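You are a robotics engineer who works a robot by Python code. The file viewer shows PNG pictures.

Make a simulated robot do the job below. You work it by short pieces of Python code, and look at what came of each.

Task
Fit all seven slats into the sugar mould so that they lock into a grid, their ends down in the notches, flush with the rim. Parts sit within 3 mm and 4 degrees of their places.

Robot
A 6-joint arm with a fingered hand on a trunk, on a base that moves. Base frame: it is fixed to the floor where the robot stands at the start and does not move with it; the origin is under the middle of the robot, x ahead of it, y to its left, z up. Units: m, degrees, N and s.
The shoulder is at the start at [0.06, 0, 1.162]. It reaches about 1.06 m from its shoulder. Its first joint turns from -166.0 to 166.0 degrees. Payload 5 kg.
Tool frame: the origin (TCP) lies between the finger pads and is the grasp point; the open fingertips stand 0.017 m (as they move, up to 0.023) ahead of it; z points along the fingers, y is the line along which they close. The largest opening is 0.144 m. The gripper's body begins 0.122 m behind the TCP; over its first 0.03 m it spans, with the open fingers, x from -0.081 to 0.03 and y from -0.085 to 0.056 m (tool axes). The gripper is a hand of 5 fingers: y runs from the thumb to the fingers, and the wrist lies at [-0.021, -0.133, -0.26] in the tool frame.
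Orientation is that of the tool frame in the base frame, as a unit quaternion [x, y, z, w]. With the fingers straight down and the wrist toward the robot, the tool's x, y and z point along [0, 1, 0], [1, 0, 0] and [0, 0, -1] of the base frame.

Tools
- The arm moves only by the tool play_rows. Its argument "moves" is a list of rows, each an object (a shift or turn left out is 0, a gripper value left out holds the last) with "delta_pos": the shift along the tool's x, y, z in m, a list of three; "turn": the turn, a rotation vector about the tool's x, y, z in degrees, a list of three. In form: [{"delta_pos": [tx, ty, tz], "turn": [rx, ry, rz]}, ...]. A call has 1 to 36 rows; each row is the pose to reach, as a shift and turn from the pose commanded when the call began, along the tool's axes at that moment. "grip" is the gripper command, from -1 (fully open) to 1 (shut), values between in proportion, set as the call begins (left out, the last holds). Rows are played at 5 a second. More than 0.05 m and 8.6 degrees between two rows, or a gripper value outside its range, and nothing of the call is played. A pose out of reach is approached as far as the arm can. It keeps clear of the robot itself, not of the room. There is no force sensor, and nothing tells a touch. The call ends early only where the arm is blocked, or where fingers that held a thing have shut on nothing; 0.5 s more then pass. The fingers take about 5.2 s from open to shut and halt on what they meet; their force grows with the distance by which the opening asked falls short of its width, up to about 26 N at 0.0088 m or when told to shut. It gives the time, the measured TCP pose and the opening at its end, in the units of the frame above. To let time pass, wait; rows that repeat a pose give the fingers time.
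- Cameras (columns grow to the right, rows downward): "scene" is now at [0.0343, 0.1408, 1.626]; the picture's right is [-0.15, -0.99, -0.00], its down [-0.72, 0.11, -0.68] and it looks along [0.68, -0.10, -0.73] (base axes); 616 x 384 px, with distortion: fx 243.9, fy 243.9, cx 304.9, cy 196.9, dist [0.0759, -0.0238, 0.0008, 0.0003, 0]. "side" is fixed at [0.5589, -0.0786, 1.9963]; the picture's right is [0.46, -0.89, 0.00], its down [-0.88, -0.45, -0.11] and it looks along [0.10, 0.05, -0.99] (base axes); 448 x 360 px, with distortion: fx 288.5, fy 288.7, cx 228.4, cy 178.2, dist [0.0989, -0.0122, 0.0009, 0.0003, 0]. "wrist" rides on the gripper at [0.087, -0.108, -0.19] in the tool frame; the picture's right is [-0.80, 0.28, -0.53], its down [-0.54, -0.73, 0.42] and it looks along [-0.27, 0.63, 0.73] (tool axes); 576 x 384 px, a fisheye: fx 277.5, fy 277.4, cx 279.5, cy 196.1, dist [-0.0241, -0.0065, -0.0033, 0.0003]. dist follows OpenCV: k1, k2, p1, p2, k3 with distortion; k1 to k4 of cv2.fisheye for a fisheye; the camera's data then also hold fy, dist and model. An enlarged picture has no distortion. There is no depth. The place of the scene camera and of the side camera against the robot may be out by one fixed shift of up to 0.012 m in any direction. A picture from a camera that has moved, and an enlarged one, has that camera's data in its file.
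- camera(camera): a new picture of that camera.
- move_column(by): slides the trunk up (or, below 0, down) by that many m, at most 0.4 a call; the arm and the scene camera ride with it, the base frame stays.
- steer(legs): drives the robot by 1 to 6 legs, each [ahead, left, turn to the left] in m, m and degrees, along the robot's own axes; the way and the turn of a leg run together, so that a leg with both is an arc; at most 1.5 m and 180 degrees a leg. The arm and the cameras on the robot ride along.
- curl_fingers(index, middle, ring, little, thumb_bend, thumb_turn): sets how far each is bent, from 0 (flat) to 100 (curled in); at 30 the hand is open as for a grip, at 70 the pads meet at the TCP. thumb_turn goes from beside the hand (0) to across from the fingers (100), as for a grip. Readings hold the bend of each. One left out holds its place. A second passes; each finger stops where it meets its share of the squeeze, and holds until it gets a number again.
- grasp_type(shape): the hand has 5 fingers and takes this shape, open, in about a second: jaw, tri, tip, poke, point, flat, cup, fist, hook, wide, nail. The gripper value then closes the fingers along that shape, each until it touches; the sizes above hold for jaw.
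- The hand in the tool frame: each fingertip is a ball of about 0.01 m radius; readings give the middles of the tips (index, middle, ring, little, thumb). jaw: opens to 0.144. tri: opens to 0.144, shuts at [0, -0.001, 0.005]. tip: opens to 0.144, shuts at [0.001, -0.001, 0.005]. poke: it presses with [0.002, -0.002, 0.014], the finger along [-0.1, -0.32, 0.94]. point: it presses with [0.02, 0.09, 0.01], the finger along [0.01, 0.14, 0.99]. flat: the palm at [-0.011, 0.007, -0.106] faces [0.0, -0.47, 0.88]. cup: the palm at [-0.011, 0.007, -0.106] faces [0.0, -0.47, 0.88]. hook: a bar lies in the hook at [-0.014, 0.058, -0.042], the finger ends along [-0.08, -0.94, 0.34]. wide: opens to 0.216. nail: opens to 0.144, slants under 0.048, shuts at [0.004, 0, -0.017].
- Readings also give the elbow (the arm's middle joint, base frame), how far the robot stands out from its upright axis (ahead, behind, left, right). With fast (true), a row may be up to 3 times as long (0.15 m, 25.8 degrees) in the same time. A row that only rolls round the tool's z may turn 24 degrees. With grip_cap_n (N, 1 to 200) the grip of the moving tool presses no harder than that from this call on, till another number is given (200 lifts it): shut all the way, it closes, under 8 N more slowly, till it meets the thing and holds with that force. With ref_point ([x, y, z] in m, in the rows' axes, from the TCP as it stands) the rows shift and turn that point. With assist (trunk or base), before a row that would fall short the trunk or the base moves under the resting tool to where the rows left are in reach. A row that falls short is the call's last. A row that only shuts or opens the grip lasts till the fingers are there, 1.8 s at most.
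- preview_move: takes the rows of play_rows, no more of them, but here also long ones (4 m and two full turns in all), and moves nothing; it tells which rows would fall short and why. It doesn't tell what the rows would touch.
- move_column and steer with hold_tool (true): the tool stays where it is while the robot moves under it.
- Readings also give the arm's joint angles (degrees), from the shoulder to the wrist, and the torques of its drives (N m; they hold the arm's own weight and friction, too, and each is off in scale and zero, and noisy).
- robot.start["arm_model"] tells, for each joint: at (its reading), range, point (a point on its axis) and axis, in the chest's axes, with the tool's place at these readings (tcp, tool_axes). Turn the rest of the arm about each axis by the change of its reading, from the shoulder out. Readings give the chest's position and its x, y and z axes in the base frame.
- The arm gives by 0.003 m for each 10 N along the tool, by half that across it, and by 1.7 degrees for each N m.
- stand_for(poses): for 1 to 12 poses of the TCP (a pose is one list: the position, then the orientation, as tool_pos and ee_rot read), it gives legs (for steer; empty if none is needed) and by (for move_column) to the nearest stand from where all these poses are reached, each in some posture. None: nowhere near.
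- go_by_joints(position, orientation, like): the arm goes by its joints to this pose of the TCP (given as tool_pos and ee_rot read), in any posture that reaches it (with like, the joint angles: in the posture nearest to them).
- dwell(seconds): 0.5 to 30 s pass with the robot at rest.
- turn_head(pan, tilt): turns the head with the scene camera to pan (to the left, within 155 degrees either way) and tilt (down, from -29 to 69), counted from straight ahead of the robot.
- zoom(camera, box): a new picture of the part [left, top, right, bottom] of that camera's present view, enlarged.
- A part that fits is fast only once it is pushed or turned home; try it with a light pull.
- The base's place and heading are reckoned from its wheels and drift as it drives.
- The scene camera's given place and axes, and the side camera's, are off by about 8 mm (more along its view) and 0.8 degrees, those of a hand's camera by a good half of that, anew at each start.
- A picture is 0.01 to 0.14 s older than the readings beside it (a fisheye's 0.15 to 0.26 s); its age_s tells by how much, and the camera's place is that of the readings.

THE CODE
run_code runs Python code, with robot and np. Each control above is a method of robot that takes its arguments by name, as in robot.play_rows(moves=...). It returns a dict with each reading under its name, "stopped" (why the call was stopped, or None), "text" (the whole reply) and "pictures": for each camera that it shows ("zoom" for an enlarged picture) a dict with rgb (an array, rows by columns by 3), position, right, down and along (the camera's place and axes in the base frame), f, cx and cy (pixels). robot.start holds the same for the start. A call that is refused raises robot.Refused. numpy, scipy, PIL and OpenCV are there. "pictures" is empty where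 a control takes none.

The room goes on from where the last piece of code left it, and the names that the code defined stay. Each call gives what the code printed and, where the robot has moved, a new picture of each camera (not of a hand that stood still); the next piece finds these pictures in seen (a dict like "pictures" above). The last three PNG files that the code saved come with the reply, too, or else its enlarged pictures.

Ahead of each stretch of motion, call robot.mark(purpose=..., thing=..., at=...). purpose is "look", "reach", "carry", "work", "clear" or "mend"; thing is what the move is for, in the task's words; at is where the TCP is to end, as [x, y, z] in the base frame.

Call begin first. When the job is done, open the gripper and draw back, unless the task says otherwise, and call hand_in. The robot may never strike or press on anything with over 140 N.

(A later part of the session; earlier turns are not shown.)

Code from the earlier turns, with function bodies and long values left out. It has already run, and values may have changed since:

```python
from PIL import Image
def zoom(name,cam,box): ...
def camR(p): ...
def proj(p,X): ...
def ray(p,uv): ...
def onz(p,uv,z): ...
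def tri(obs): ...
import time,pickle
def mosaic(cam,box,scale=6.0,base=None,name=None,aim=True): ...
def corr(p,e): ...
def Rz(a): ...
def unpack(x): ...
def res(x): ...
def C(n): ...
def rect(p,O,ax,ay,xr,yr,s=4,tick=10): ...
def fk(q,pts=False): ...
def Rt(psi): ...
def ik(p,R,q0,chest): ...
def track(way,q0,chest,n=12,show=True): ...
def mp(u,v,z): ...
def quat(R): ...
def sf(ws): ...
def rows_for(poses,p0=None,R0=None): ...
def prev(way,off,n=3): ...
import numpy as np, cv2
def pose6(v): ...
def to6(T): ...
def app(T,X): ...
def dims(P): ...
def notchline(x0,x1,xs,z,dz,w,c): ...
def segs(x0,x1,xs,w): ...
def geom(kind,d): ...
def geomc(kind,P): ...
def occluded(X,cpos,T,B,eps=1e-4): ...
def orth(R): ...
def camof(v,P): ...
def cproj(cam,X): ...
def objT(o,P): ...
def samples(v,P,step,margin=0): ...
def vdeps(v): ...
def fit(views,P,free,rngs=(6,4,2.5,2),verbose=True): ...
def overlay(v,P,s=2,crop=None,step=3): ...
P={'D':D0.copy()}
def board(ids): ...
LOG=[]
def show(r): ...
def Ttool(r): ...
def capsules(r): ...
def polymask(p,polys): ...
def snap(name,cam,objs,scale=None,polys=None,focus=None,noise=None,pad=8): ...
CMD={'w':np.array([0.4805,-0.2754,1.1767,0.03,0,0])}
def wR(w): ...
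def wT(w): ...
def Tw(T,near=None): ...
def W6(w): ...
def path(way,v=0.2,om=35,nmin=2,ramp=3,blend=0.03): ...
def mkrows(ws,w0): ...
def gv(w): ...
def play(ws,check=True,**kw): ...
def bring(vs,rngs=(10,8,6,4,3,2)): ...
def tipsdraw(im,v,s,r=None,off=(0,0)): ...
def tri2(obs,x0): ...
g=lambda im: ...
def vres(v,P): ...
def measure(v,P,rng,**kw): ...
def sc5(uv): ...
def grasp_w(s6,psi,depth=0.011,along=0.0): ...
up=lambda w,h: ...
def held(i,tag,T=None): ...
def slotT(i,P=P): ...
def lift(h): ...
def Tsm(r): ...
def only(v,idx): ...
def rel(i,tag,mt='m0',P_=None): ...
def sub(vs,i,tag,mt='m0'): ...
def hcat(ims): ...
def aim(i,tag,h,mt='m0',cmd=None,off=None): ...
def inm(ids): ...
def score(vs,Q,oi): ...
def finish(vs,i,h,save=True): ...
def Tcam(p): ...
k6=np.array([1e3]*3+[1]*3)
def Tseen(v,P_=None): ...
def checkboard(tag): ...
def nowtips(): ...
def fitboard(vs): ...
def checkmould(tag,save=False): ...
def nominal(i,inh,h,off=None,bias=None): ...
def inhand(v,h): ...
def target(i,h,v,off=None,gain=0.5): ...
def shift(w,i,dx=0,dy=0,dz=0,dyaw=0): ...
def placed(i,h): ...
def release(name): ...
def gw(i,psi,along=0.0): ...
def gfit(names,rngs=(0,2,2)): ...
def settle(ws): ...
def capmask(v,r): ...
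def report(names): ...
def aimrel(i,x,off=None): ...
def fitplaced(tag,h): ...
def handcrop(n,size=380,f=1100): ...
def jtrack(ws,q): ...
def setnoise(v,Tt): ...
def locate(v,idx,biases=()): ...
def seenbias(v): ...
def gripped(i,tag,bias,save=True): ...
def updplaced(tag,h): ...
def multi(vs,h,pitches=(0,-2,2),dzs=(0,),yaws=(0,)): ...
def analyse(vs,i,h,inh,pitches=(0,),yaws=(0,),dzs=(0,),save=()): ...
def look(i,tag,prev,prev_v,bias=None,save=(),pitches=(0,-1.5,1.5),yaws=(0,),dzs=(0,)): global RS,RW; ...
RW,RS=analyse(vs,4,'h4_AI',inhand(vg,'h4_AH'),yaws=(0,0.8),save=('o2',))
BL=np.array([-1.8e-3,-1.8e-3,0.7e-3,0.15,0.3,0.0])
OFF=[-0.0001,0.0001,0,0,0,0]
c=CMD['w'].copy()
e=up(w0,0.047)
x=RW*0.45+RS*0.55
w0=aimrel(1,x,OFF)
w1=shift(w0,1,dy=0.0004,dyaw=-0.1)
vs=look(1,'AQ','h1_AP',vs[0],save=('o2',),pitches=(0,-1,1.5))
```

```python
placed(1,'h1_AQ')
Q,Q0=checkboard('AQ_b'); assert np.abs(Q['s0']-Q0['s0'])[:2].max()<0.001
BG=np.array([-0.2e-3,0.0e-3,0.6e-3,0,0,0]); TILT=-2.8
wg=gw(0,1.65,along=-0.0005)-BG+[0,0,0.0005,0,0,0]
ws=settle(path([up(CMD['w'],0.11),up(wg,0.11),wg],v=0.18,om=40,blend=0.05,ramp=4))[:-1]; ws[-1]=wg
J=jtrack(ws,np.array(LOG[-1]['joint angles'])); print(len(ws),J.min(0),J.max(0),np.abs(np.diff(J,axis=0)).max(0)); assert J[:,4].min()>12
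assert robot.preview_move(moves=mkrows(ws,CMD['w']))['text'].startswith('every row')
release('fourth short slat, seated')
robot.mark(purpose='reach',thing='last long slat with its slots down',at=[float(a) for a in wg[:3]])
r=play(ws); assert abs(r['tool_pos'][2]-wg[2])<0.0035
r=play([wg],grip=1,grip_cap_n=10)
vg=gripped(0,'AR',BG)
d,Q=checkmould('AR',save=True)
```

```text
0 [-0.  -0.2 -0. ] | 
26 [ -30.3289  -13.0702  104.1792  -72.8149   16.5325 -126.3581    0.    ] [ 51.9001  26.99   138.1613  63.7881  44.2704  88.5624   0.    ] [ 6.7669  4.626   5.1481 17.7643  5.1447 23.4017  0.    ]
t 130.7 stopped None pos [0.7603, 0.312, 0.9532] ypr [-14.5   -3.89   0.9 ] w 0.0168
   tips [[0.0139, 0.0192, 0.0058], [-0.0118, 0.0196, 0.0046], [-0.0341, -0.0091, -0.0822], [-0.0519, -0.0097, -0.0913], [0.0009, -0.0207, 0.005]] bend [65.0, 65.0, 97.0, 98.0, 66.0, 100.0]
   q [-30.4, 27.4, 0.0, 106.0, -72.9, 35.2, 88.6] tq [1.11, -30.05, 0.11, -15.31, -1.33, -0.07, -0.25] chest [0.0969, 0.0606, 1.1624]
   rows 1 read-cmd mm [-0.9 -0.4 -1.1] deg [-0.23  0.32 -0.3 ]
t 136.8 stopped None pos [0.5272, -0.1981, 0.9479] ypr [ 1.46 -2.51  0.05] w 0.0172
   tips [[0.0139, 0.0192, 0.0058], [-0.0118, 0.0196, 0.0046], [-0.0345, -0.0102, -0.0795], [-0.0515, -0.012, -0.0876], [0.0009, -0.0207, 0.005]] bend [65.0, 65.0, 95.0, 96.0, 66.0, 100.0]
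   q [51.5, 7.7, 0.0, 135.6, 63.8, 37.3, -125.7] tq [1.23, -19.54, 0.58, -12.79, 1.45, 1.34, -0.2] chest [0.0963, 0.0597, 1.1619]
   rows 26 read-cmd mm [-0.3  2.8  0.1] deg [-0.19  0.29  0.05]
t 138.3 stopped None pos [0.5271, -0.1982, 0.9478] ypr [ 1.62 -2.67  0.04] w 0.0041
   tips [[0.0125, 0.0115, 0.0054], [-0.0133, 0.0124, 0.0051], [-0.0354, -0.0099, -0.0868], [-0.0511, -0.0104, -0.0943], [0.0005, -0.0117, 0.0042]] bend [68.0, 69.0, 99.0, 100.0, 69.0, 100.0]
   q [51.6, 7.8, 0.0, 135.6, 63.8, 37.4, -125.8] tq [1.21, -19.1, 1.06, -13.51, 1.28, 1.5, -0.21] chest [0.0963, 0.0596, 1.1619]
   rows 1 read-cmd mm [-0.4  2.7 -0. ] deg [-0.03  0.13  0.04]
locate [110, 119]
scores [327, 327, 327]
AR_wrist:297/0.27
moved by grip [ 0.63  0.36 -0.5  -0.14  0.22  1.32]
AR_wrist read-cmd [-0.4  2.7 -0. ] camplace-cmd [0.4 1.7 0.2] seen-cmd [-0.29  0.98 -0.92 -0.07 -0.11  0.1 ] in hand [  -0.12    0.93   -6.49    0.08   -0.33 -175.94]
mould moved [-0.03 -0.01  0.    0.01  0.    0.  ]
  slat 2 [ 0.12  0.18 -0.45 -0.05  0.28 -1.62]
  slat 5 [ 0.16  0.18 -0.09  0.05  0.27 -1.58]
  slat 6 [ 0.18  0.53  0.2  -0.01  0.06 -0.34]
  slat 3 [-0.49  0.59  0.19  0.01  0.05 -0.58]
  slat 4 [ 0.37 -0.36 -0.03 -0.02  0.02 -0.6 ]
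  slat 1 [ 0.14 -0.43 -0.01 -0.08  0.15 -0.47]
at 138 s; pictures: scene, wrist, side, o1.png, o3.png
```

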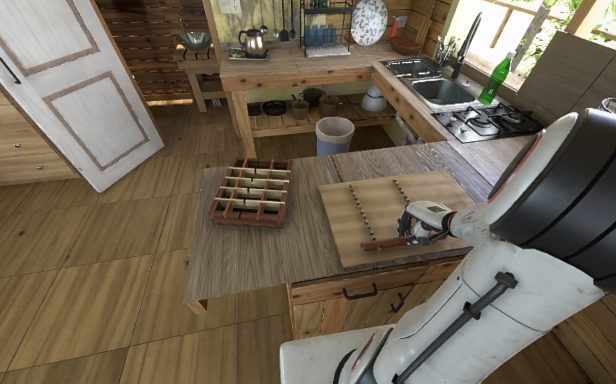

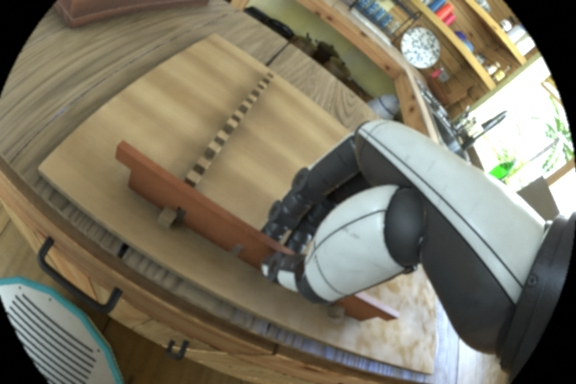

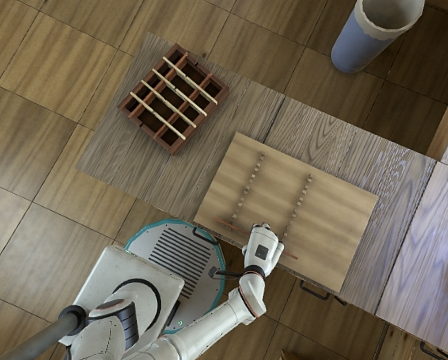

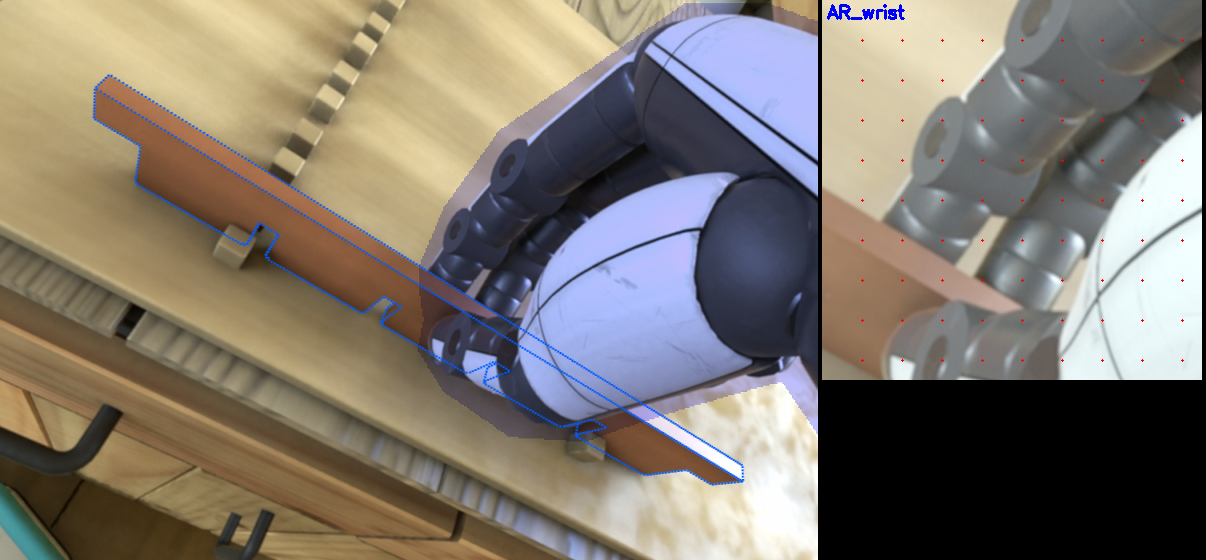

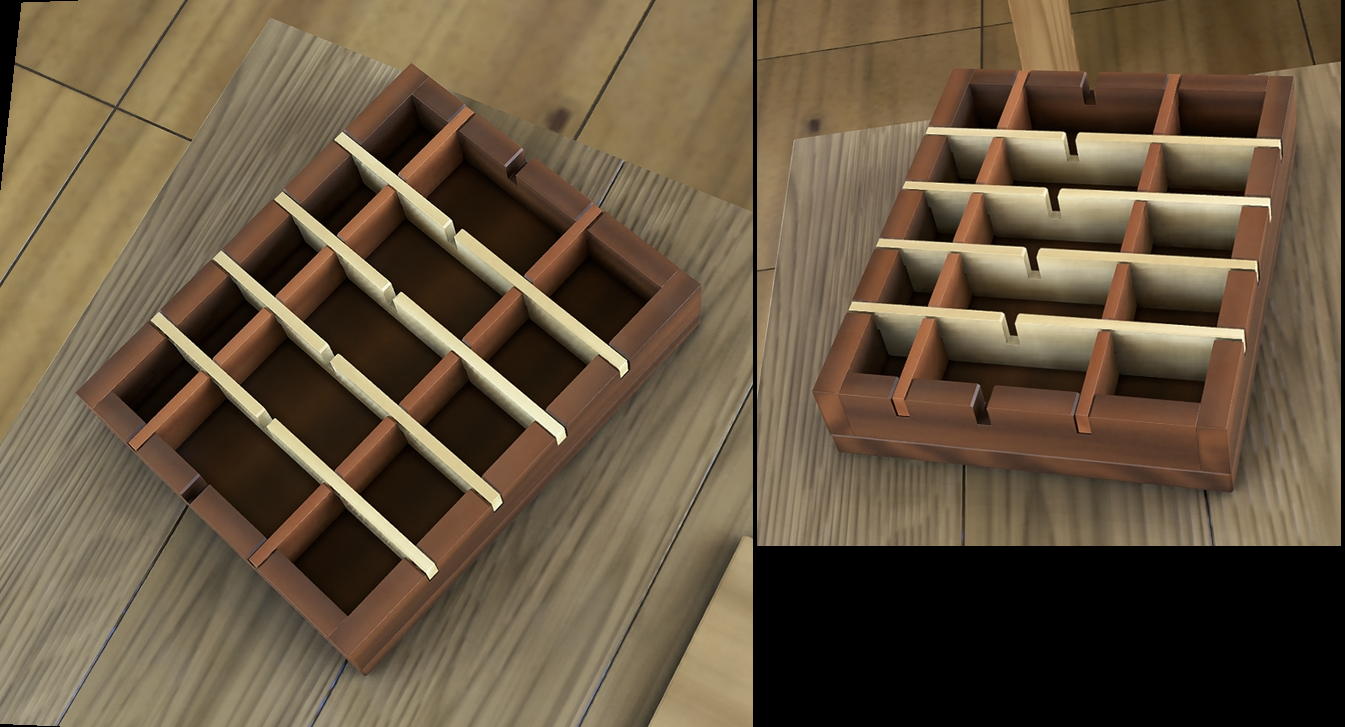

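```python
for i in (6,3,4,1): P['p%d'%i]=Q['p%d'%i].copy()
BR=np.array([-0.45e-3,0.8e-3,0.7e-3,-0.1,0,0])
OFF=[0.0001,0.0,0,0,0,0]
wp=nominal(0,pose6(to6(inhand(vg,'h0_AR'))+np.array([0,-0.3,0.2,0,-0.3,0])/k6),0.049,off=OFF,bias=BR); print(wp)
robot.mark(purpose='carry',thing='last long slat with its slots down',at=[float(a) for a in up(wp,-0.049)[:3]])
ws=settle(path([up(CMD['w'],0.095),up(wp,0.04),wp],v=0.18,om=35,blend=0.045,ramp=5))
J=jtrack(ws,np.array(LOG[-1]['joint angles'])); print(len(ws),J.min(0),np.abs(np.diff(J,axis=0)).max(0)); assert J[:,4].min()>12
r=play(ws)
vs=look(0,'AS','h0_AR',vg,bias=BR,save=('o1','o2'),pitches=(0,),yaws=(0,-1,1,-2.2,2.2))
```

```text
[ 0.8524  0.3144  1.0043 76.6091 -4.057   0.6376]
27 [  -8.3876   -3.6708   60.7708   23.1866   37.8615 -125.3809    0.    ] [4.6155 5.3695 8.6746 5.8802 4.4806 5.7386 0.    ]
t 144.6 stopped None pos [0.852, 0.314, 1.0035] ypr [76.4  -4.3   0.74] w 0.0055
   tips [[0.0116, 0.0119, 0.0049], [-0.0118, 0.0122, 0.005], [-0.0358, -0.0058, -0.0924], [-0.053, -0.0071, -0.0997], [-0.0004, -0.013, 0.0038]] bend [69.0, 69.0, 100.0, 100.0, 69.0, 100.0]
   q [-8.4, 48.7, 0.0, 62.4, 25.3, 71.1, -107.7] tq [1.06, -39.24, 0.77, -16.67, 2.67, 0.98, -0.23] chest [0.0991, 0.0606, 1.1612]
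   rows 27 read-cmd mm [-0.4 -0.4 -0.8] deg [-0.2  -0.24  0.11]
locate [723, 723, 723]
scores [286, 286, 286, 245, 286]
AS_wrist:1653/0.68
scores2 [132, 133, 133, 132, 132, 33, 132, 132]
WRIST [ 0.21 -0.11 48.82  0.33 -0.4  -0.02]
LATER [ 0.28  1.75 49.57  0.38 -0.39 -0.2 ]
AS_wrist read-cmd [-0.4 -0.4 -0.8] camplace-cmd [-2.2  0.9 -1.8] seen-cmd [-0.71  1.53 -0.5  -0.21 -0.01  0.09] in hand [  -0.41    0.17   -7.35   -0.34   -0.29 -175.94]
at 145 s; pictures: scene, wrist, side, o1.png, o2.png
```

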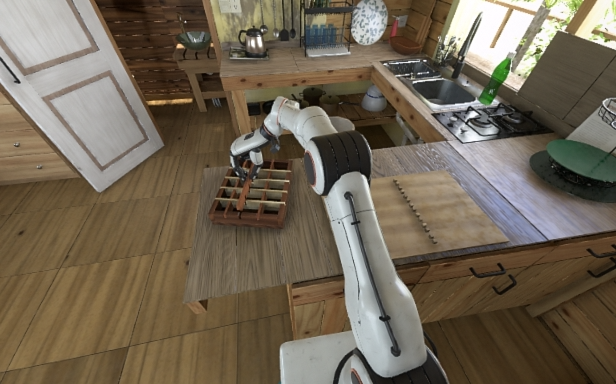

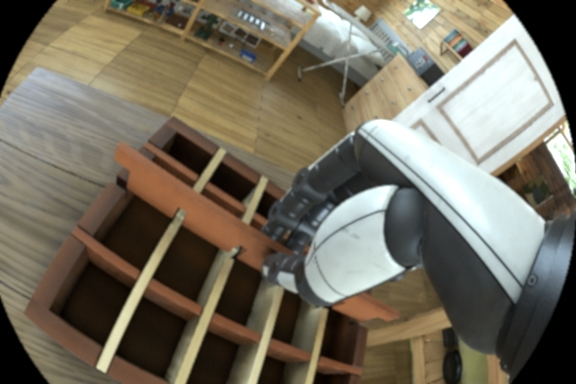

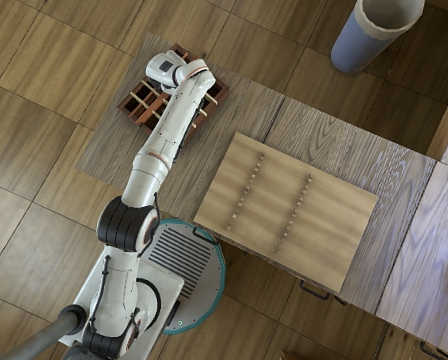

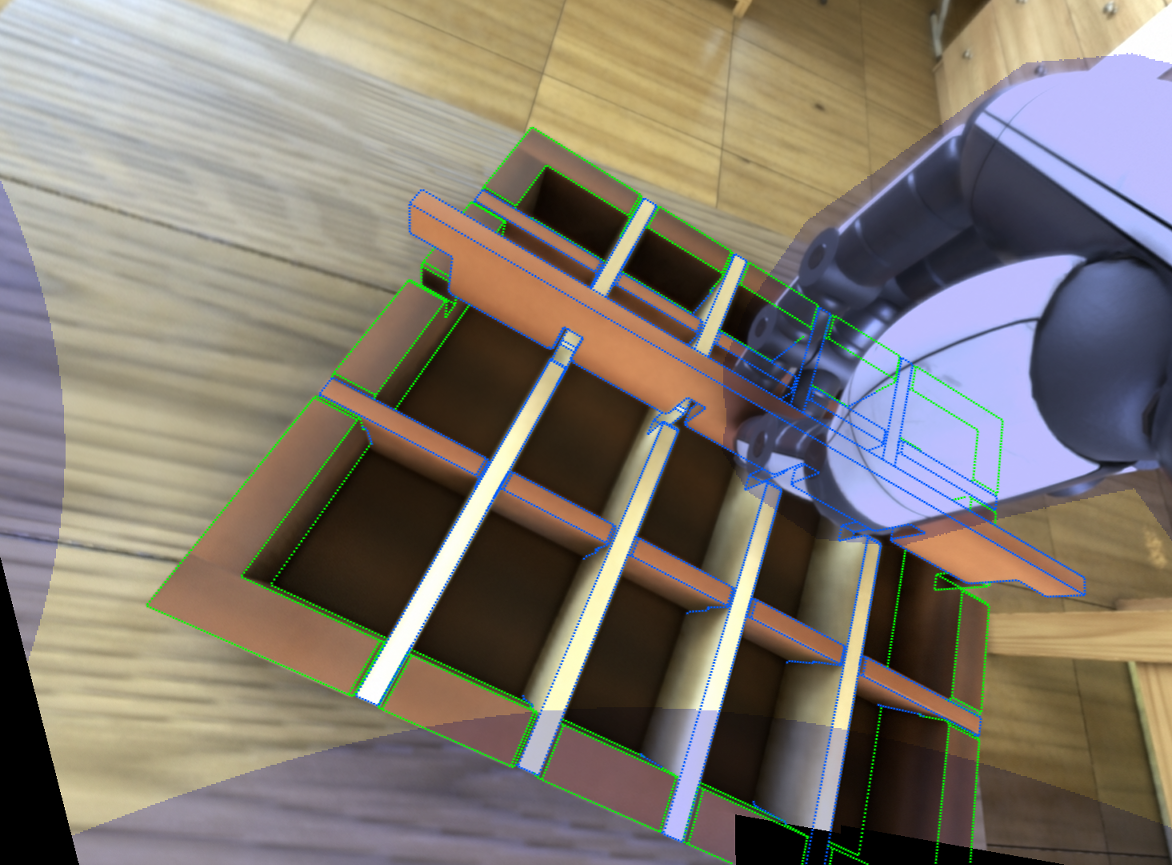

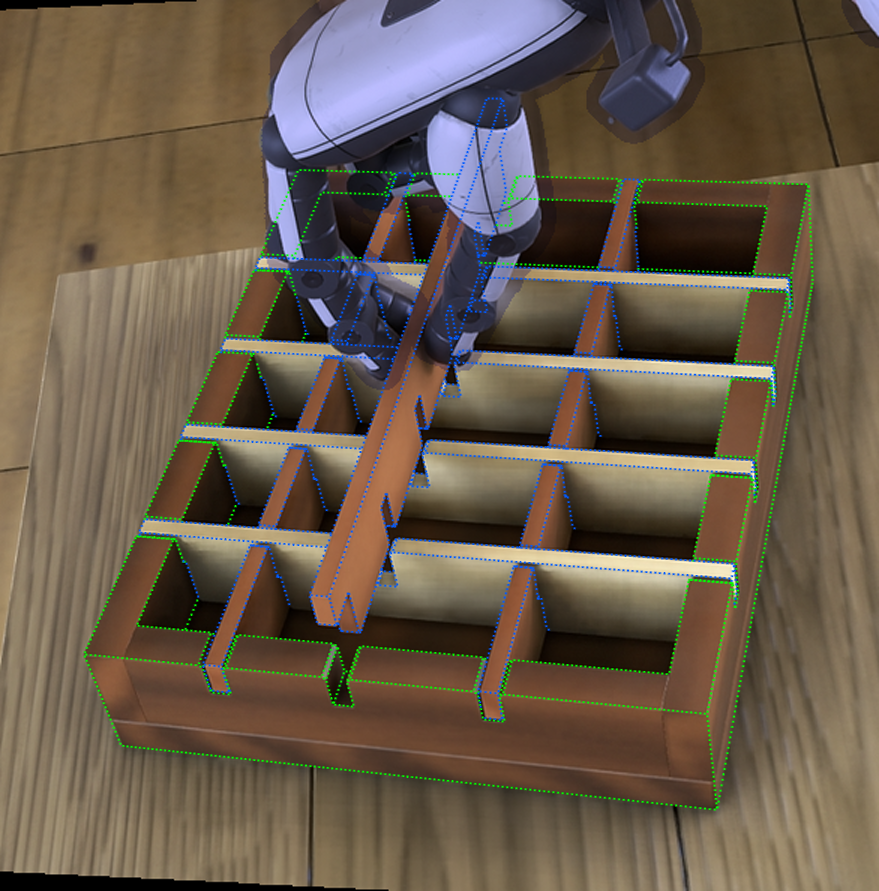

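```python
BR=np.array([-0.7e-3,0.35e-3,0.5e-3,-0.15,0,0.05])
w0=nominal(0,inhand(vs[0],'h0_AS'),0.0,off=OFF,bias=BR); print((w0-aimrel(0,RS,OFF))*k6)
r=play([up(w0,h*1e-3) for h in (48,46.5,44,40,35,30.5,28.3,28,28)])
vs=look(0,'AT','h0_AS',vs[0],bias=BR,save=('o2',))
```

```text
[-0.5159 -0.5823 -0.2568 -0.0144 -0.1969  0.0362]
t 146.5 stopped None pos [0.8526, 0.3163, 0.9824] ypr [75.86 -4.14  0.17] w 0.0049
   tips [[0.0116, 0.0119, 0.0049], [-0.0118, 0.0122, 0.005], [-0.0358, -0.0058, -0.0924], [-0.053, -0.0071, -0.0997], [-0.0004, -0.013, 0.0038]] bend [70.0, 69.0, 100.0, 100.0, 69.0, 100.0]
   q [-8.6, 49.6, 0.0, 63.9, 27.2, 68.1, -108.3] tq [1.25, -39.37, 0.27, -16.86, 2.53, 0.79, -0.18] chest [0.0991, 0.0607, 1.1612]
   rows 9 read-cmd mm [ 0.1  0.9 -0.1] deg [-0.38 -0.08 -0.12]
locate [752, 753, 753]
scores [264, 263, 263]
AT_wrist:1792/0.70
scores2 [122, 122, 125, 120, 123, 121, 124, 124]
WRIST [-0.33 -0.32 28.3  -0.17  0.03 -0.01]
LATER [-0.05  0.1  28.35  0.04  0.22 -0.37]
AT_wrist read-cmd [ 0.1  0.9 -0.1] camplace-cmd [-1.4  3.   1.2] seen-cmd [-0.2   0.6   0.74 -0.31  0.05  0.  ] in hand [  -0.43    0.14   -7.41   -0.33   -0.28 -175.99]
at 147 s; pictures: scene, wrist, side, o2.png
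```

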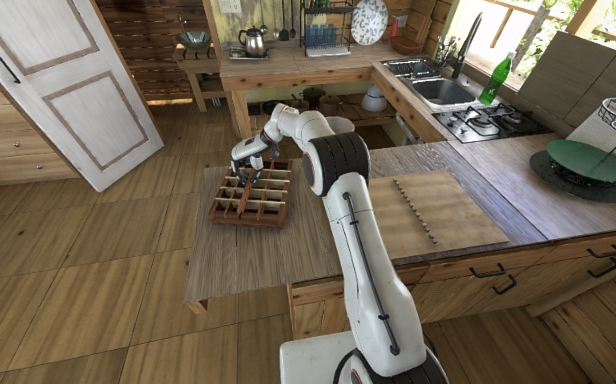

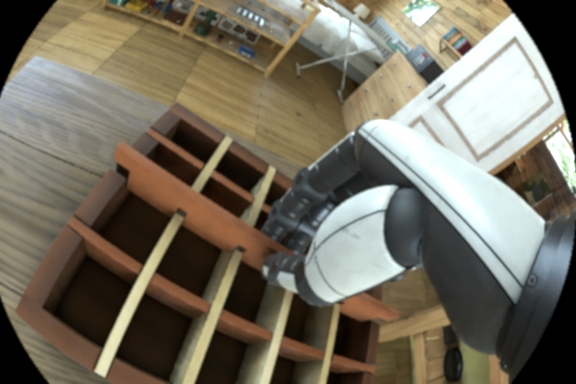

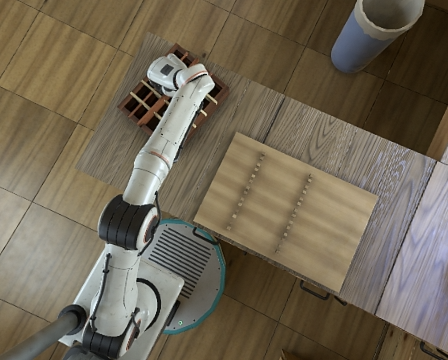

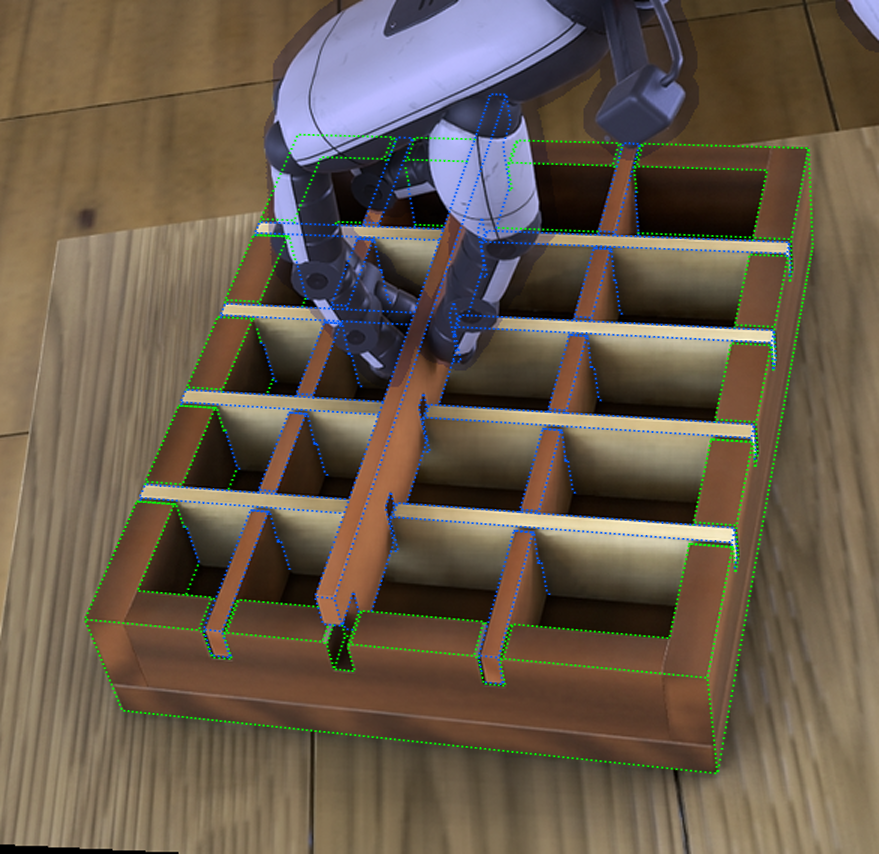

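```python
x=RW*0.45+RS*0.55; x[2]=RS[2]; x[5]=0
w0=aimrel(0,x,OFF)
r=play([up(w0,h*1e-3) for h in (26.5,23.5,20,17,14.5,14,14)])
vs=look(0,'AU','h0_AT',vs[0],save=('o2',))
```

```text
t 148.0 stopped None pos [0.8517, 0.3166, 0.9669] ypr [76.19 -4.    0.37] w 0.0047
   tips [[0.0116, 0.0119, 0.0049], [-0.0118, 0.0122, 0.005], [-0.0358, -0.0058, -0.0924], [-0.053, -0.0071, -0.0997], [-0.0004, -0.013, 0.0038]] bend [69.0, 69.0, 100.0, 100.0, 69.0, 100.0]
   q [-8.6, 50.7, 0.0, 64.0, 27.9, 67.5, -109.2] tq [0.29, -38.55, 0.29, -16.27, 2.48, 0.85, -0.29] chest [0.0991, 0.0608, 1.1612]
   rows 7 read-cmd mm [-0.5  1.2 -1.2] deg [-0.1   0.06 -0.05]
locate [750, 747, 748]
scores [199, 198, 199]
AU_wrist:1885/0.84
scores2 [108, 108, 108, 108, 108, 108, 108, 108]
WRIST [ 0.19  0.38 13.49 -0.13 -0.13 -1.38]
LATER [-0.1   0.72 13.28 -0.06 -0.16 -1.76]
AU_wrist read-cmd [-0.5  1.2 -1.2] camplace-cmd [0.3 1.1 0. ] seen-cmd [-0.43  0.02  0.79 -0.12  0.09  0.07] in hand [  -0.27    0.11   -6.91   -0.12   -0.33 -177.41]
at 148 s; pictures: scene, wrist, side, o2.png
```

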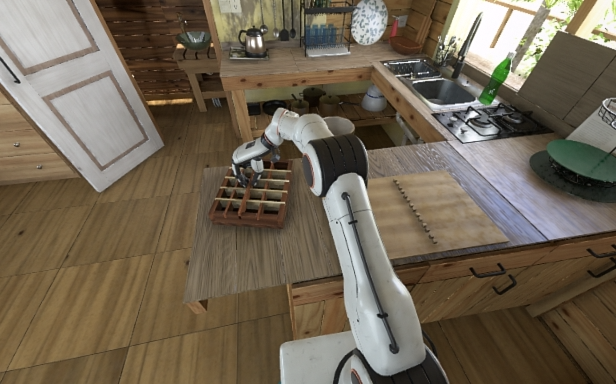

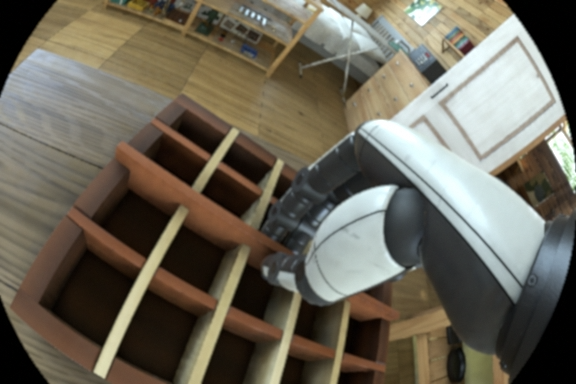

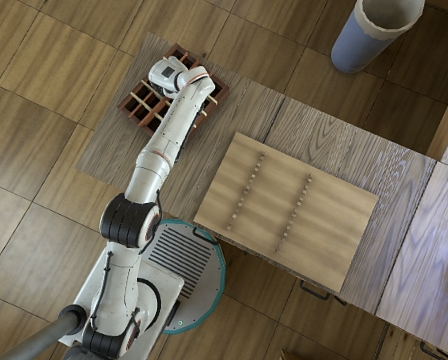

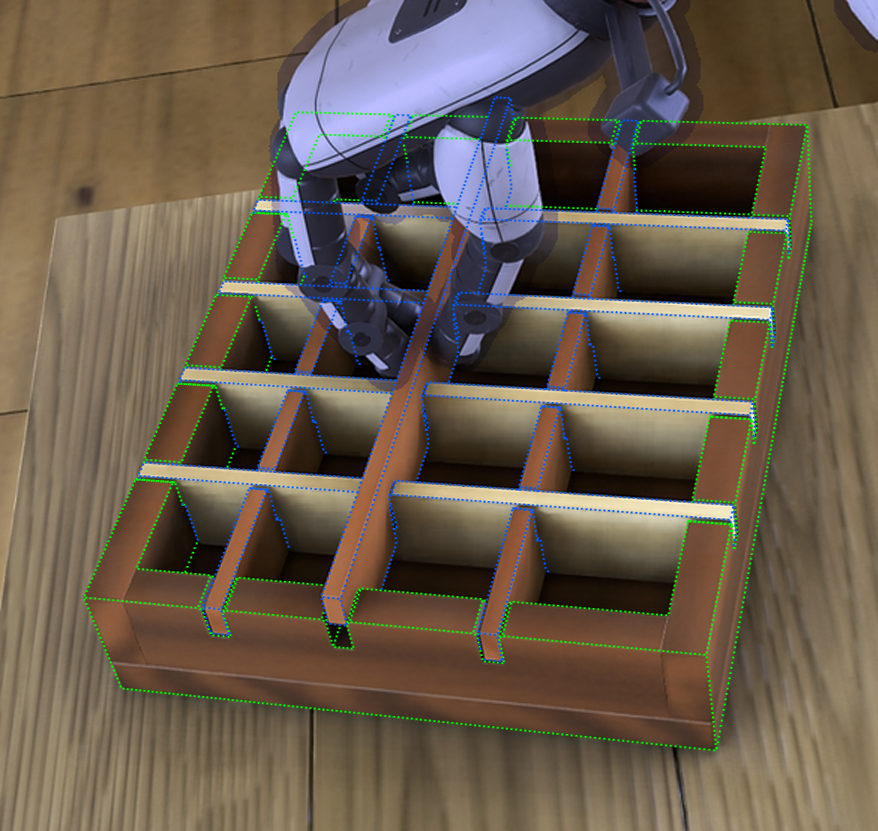

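```python
w1=shift(w0,0,dy=-0.0002)
r=play([up(w1,h*1e-3) for h in (11.5,7.5,3.5,0,-1.5,-1.5)])
vs=look(0,'AV','h0_AU',vs[0],save=('o2',),pitches=(0,))
fitplaced('AV','h0_AV');
```

```text
t 149.3 stopped None pos [0.852, 0.316, 0.9548] ypr [76.19 -4.    0.37] w 0.005
   tips [[0.0116, 0.0119, 0.0049], [-0.0118, 0.0122, 0.005], [-0.0358, -0.0058, -0.0924], [-0.053, -0.0071, -0.0997], [-0.0004, -0.013, 0.0038]] bend [69.0, 69.0, 100.0, 100.0, 69.0, 100.0]
   q [-8.6, 51.7, 0.0, 64.3, 28.9, 66.3, -110.0] tq [0.76, -36.32, 0.48, -15.87, 2.05, 0.58, -0.34] chest [0.0989, 0.0607, 1.1612]
   rows 6 read-cmd mm [-0.3  0.4  2.2] deg [-0.1   0.06 -0.05]
locate [807, 807, 807]
scores [154]
AV_wrist:1996/0.84
scores2 [90, 75, 89, 78, 90, 77, 84, 72]
WRIST [-0.09  0.86  0.37 -0.12 -0.   -2.78]
LATER [ 0.08  0.92  0.79  0.03 -0.08 -2.25]
AV_wrist read-cmd [-0.3  0.4  2.2] camplace-cmd [-1.3  0.5  2.3] seen-cmd [-0.4   0.05  2.58 -0.1   0.13 -0.02] in hand [  -0.54   -0.58   -7.55   -0.12   -0.37 -178.84]
AV slat 2 [-0.04  0.61  0.47  0.06  0.06 -2.65]
AV slat 5 [ 0.51  0.34  0.09  0.05  0.18 -1.31]
AV slat 6 [ 0.31  0.33  0.05  0.02  0.07 -0.83]
AV slat 3 [ 0.16  0.31  0.16 -0.05  0.07 -0.86]
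AV slat 4 [-0.22 -0.23  0.13 -0.02 -0.02  0.01]
AV slat 1 [-0.12 -0.16 -0.    0.12  0.11 -0.67]
   mould [0.04 0.04 0.   0.02 0.   0.  ]
at 149 s; pictures: scene, wrist, side, o2.png
```

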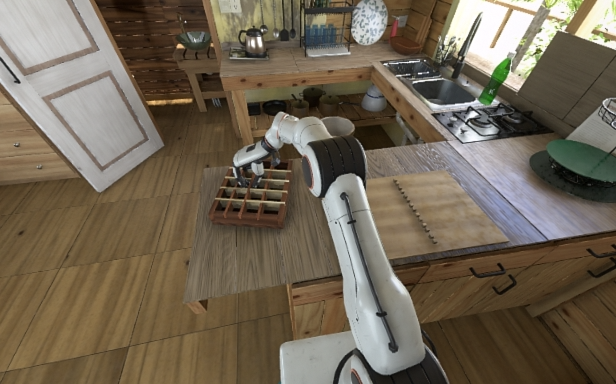

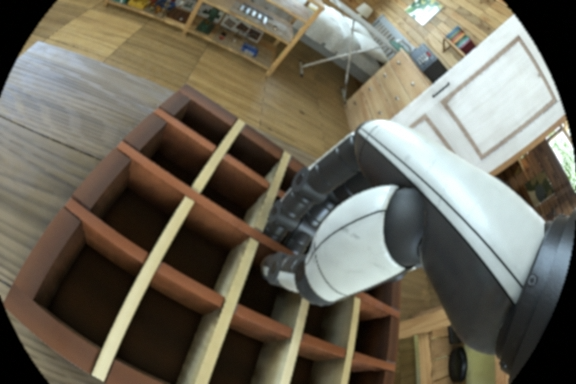

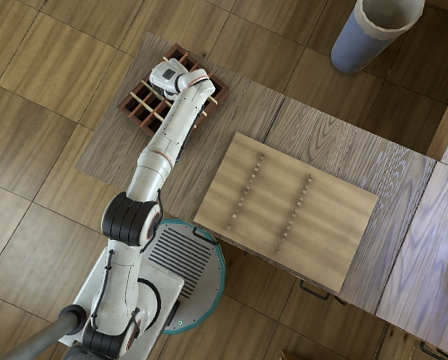

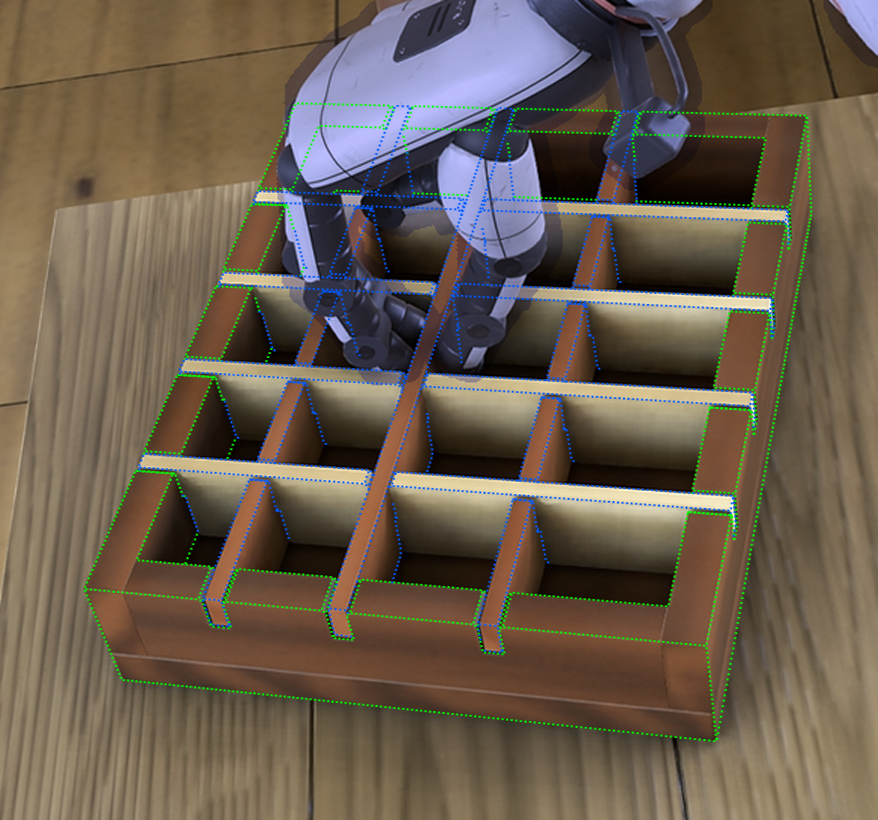

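```python
placed(0,'h0_AV')
we=np.array([0.66,-0.02,1.13,45,0,0])
robot.mark(purpose='clear',thing='last long slat, seated',at=[float(a) for a in we[:3]])
r=play([CMD['w'].copy()],grip=gv(0.016)); assert r['grip_width']>0.011
ws=path([up(CMD['w'],0.05)],v=0.1,ramp=3)
r=play(ws)
r=play(path([up(CMD['w'],0.06),we],v=0.16,om=30,blend=0.05,ramp=4),grip=-1)
P['p0']=to6(slotT(0))
d,Q=checkmould('AW',save=True)
```

```text
t 150.8 stopped None pos [0.8518, 0.3161, 0.9541] ypr [76.19 -4.    0.37] w 0.0148
   tips [[0.0125, 0.0184, 0.0052], [-0.0123, 0.0173, 0.0048], [-0.0356, -0.0094, -0.0833], [-0.053, -0.0125, -0.0913], [-0.0009, -0.0189, 0.0046]] bend [66.0, 66.0, 98.0, 98.0, 66.0, 100.0]
   q [-8.6, 51.8, 0.0, 64.3, 28.9, 66.3, -110.1] tq [1.05, -38.72, 0.74, -16.47, 2.49, 0.9, -0.24] chest [0.0991, 0.0607, 1.1612]
   rows 1 read-cmd mm [-0.5  0.5  1.5] deg [-0.1   0.06 -0.05]
t 152.3 stopped None pos [0.8518, 0.3166, 1.0024] ypr [76.19 -4.    0.37] w 0.0149
   tips [[0.0125, 0.0184, 0.0052], [-0.0123, 0.0173, 0.0048], [-0.0364, -0.0096, -0.079], [-0.052, -0.0115, -0.0883], [-0.0009, -0.0189, 0.0046]] bend [66.0, 66.0, 95.0, 96.0, 66.0, 100.0]
   q [-8.7, 48.5, 0.0, 62.8, 25.4, 70.3, -107.3] tq [1.36, -37.33, 0.62, -17.02, 2.31, 0.89, -0.18] chest [0.099, 0.0607, 1.1612]
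   rows 6 read-cmd mm [-0.5  1.  -0.2] deg [-0.1   0.06 -0.05]
t 156.4 stopped None pos [0.6603, -0.0193, 1.131] ypr [44.97 -0.12  0.3 ] w 0.1366
   tips [[0.012, 0.081, 0.0054], [-0.0128, 0.0823, 0.0057], [-0.0364, -0.0096, -0.079], [-0.052, -0.0115, -0.0883], [0.0001, -0.0833, 0.003]] bend [31.0, 30.0, 95.0, 96.0, 33.0, 97.0]
   q [24.1, 5.1, 0.0, 107.2, 21.1, 70.8, -107.0] tq [0.36, -22.62, 0.36, -16.92, 2.26, 0.86, -0.17] chest [0.0972, 0.0594, 1.1619]
   rows 18 read-cmd mm [0.3 0.7 1. ] deg [-0.03 -0.12  0.3 ]
mould moved [-0.04 -0.01  0.    0.02  0.    0.  ]
  slat 2 [ 0.12  0.37  0.04  0.01  0.15 -1.24]
  slat 5 [ 0.08  0.16 -0.12  0.05  0.25 -1.73]
  slat 6 [-0.1   0.37  0.19  0.04  0.01 -0.43]
  slat 3 [-0.28  0.34  0.17  0.03 -0.02 -0.46]
  slat 4 [-0.03 -0.26 -0.04  0.05 -0.01 -0.45]
  slat 1 [ 0.06 -0.2  -0.05  0.04  0.13 -0.31]
  slat 0 [ 0.02 -0.    0.64  0.04 -0.14 -0.97]
at 165 s; pictures: scene, wrist, side, o3.png
```

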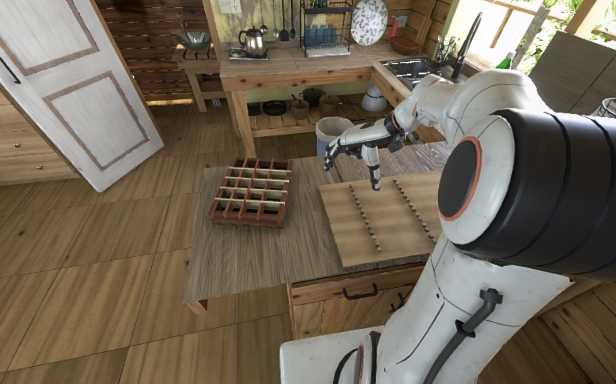

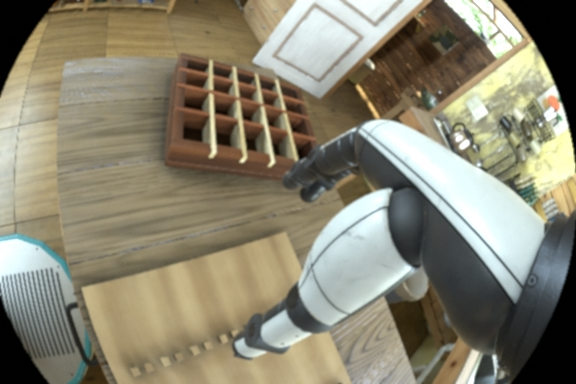

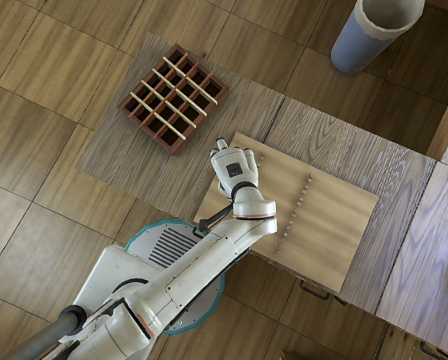

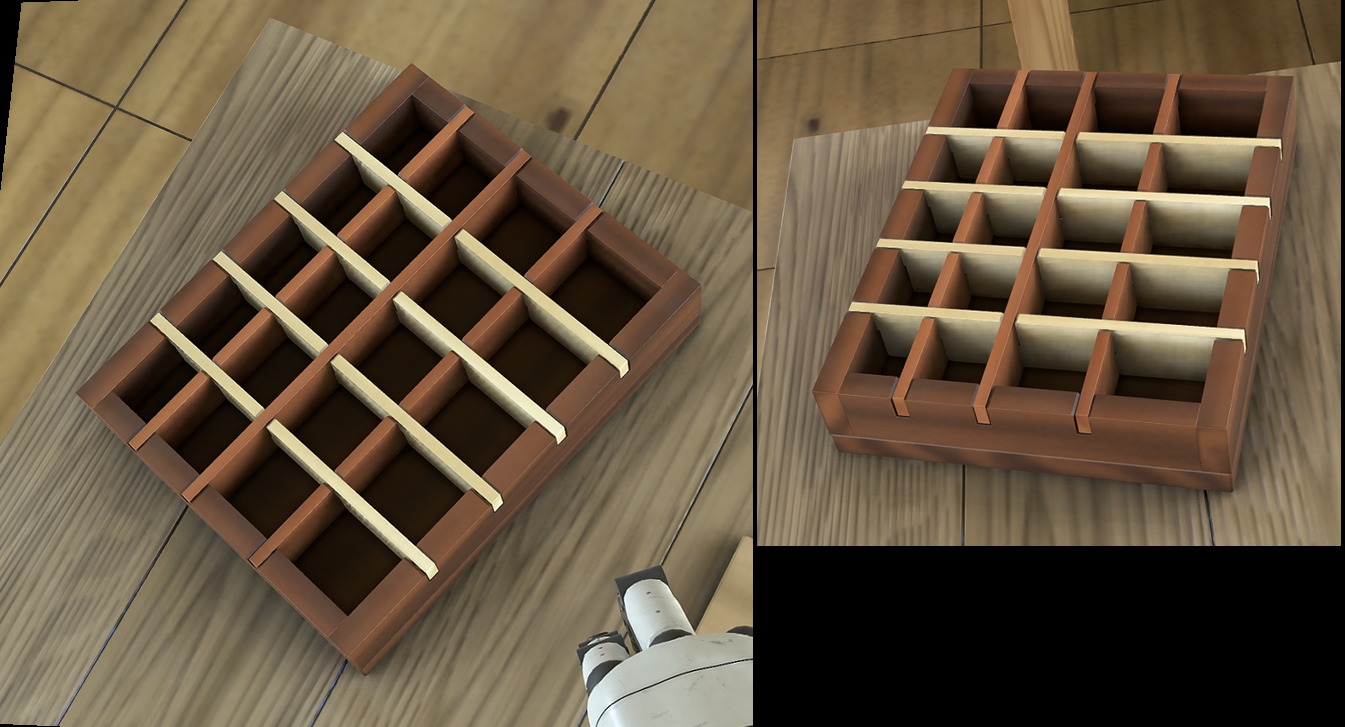

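```python
d,Q=checkmould('AX',save=False)
a=mosaic('wrist',[160,48,322,185],scale=6); Image.fromarray(a['rgb']).save('o1.png')
```

```text
mould moved [-0.03 -0.    0.    0.01  0.    0.  ]
  slat 2 [ 0.07  0.32 -0.08  0.01  0.17 -1.24]
  slat 5 [ 0.08  0.16 -0.14  0.05  0.25 -1.69]
  slat 6 [-0.11  0.39  0.2   0.04  0.01 -0.41]
  slat 3 [-0.28  0.35  0.18  0.04 -0.02 -0.47]
  slat 4 [-0.05 -0.26 -0.03  0.06 -0.02 -0.45]
  slat 1 [ 0.02 -0.2  -0.04  0.05  0.13 -0.34]
  slat 0 [ 0.03  0.    0.63  0.04 -0.13 -0.96]
at 179 s; pictures: o1.png
```

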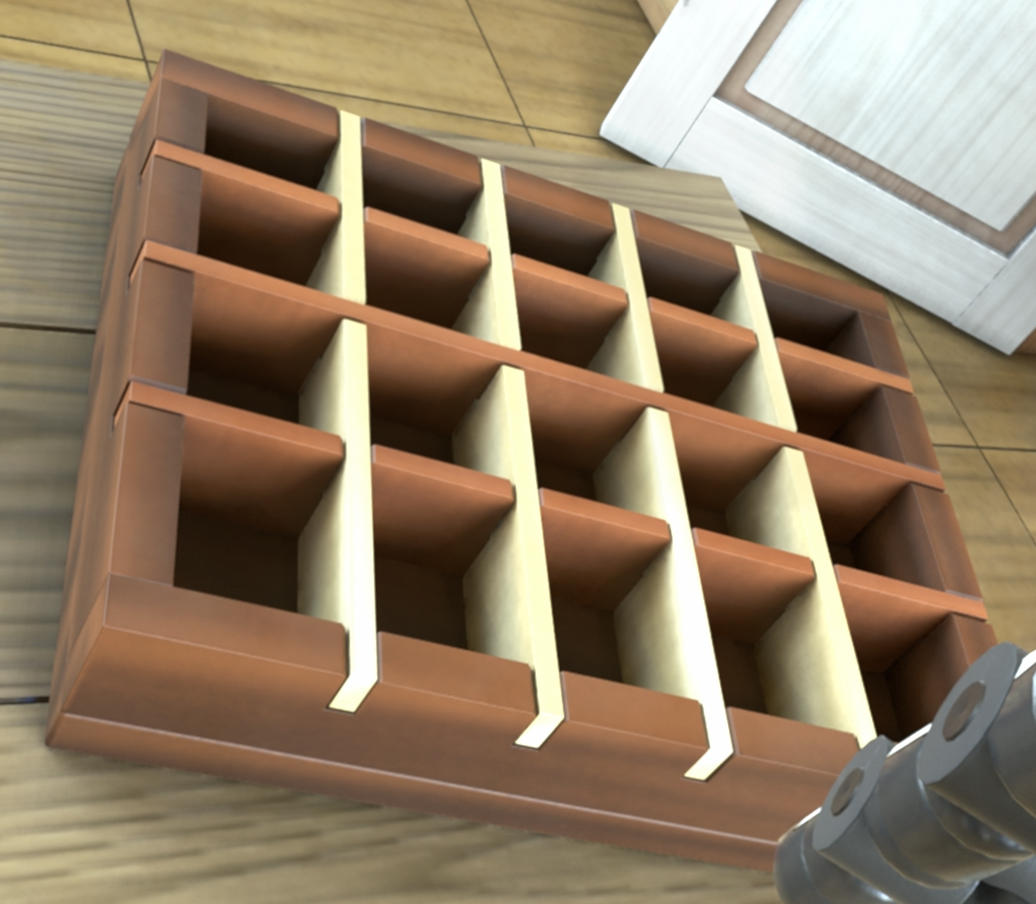

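```python
def burst(cam,box,n=5):
    ims=[]
    for k in range(n):
        p=(robot.zoom(camera=cam,box=box)['pictures']['zoom'] if box else robot.camera(camera=cam)['pictures'][cam]); ims.append(cv2.GaussianBlur(p['rgb'].astype(np.float32),(0,0),1)); time.sleep(0.07)
    ims=np.array(ims); ims/=ims.mean((1,2,3),keepdims=True)/ims.mean(); sd=ims.std(0).mean(2); print(cam,box,'sd max',sd.max().round(1),'median',np.median(sd).round(2),p['position'],p['age_s'])
    return np.vstack([ims[0].clip(0,255).astype(np.uint8),np.repeat((sd*25).clip(0,255).astype(np.uint8)[...,None],3,2)])
Image.fromarray(hcat([burst('wrist',None),burst('wrist',[165,50,315,180]),burst('side',None)])).save('o1.png')
for k in range(3): print(nowtips()[1].ravel())
```

```text
wrist None sd max 13.1 median 0.37 [ 0.5222 -0.0358  1.3215] 0.218
wrist [165, 50, 315, 180] sd max 9.8 median 0.78 [ 0.5222 -0.0358  1.3215] 0.218
side None sd max 2.5 median 0.26 [ 0.5589 -0.0786  1.9963] 0.074
[ 0.709  0.047  1.125  0.726  0.03   1.124  0.678 -0.052  1.209  0.689 -0.064  1.218  0.601 -0.078  1.127]
[ 0.709  0.047  1.125  0.726  0.03   1.124  0.678 -0.052  1.209  0.689 -0.064  1.218  0.601 -0.078  1.127]
[ 0.709  0.047  1.125  0.726  0.03   1.124  0.678 -0.052  1.209  0.689 -0.064  1.218  0.601 -0.078  1.127]
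at 192 s; pictures: scene, wrist, side, o1.png
```

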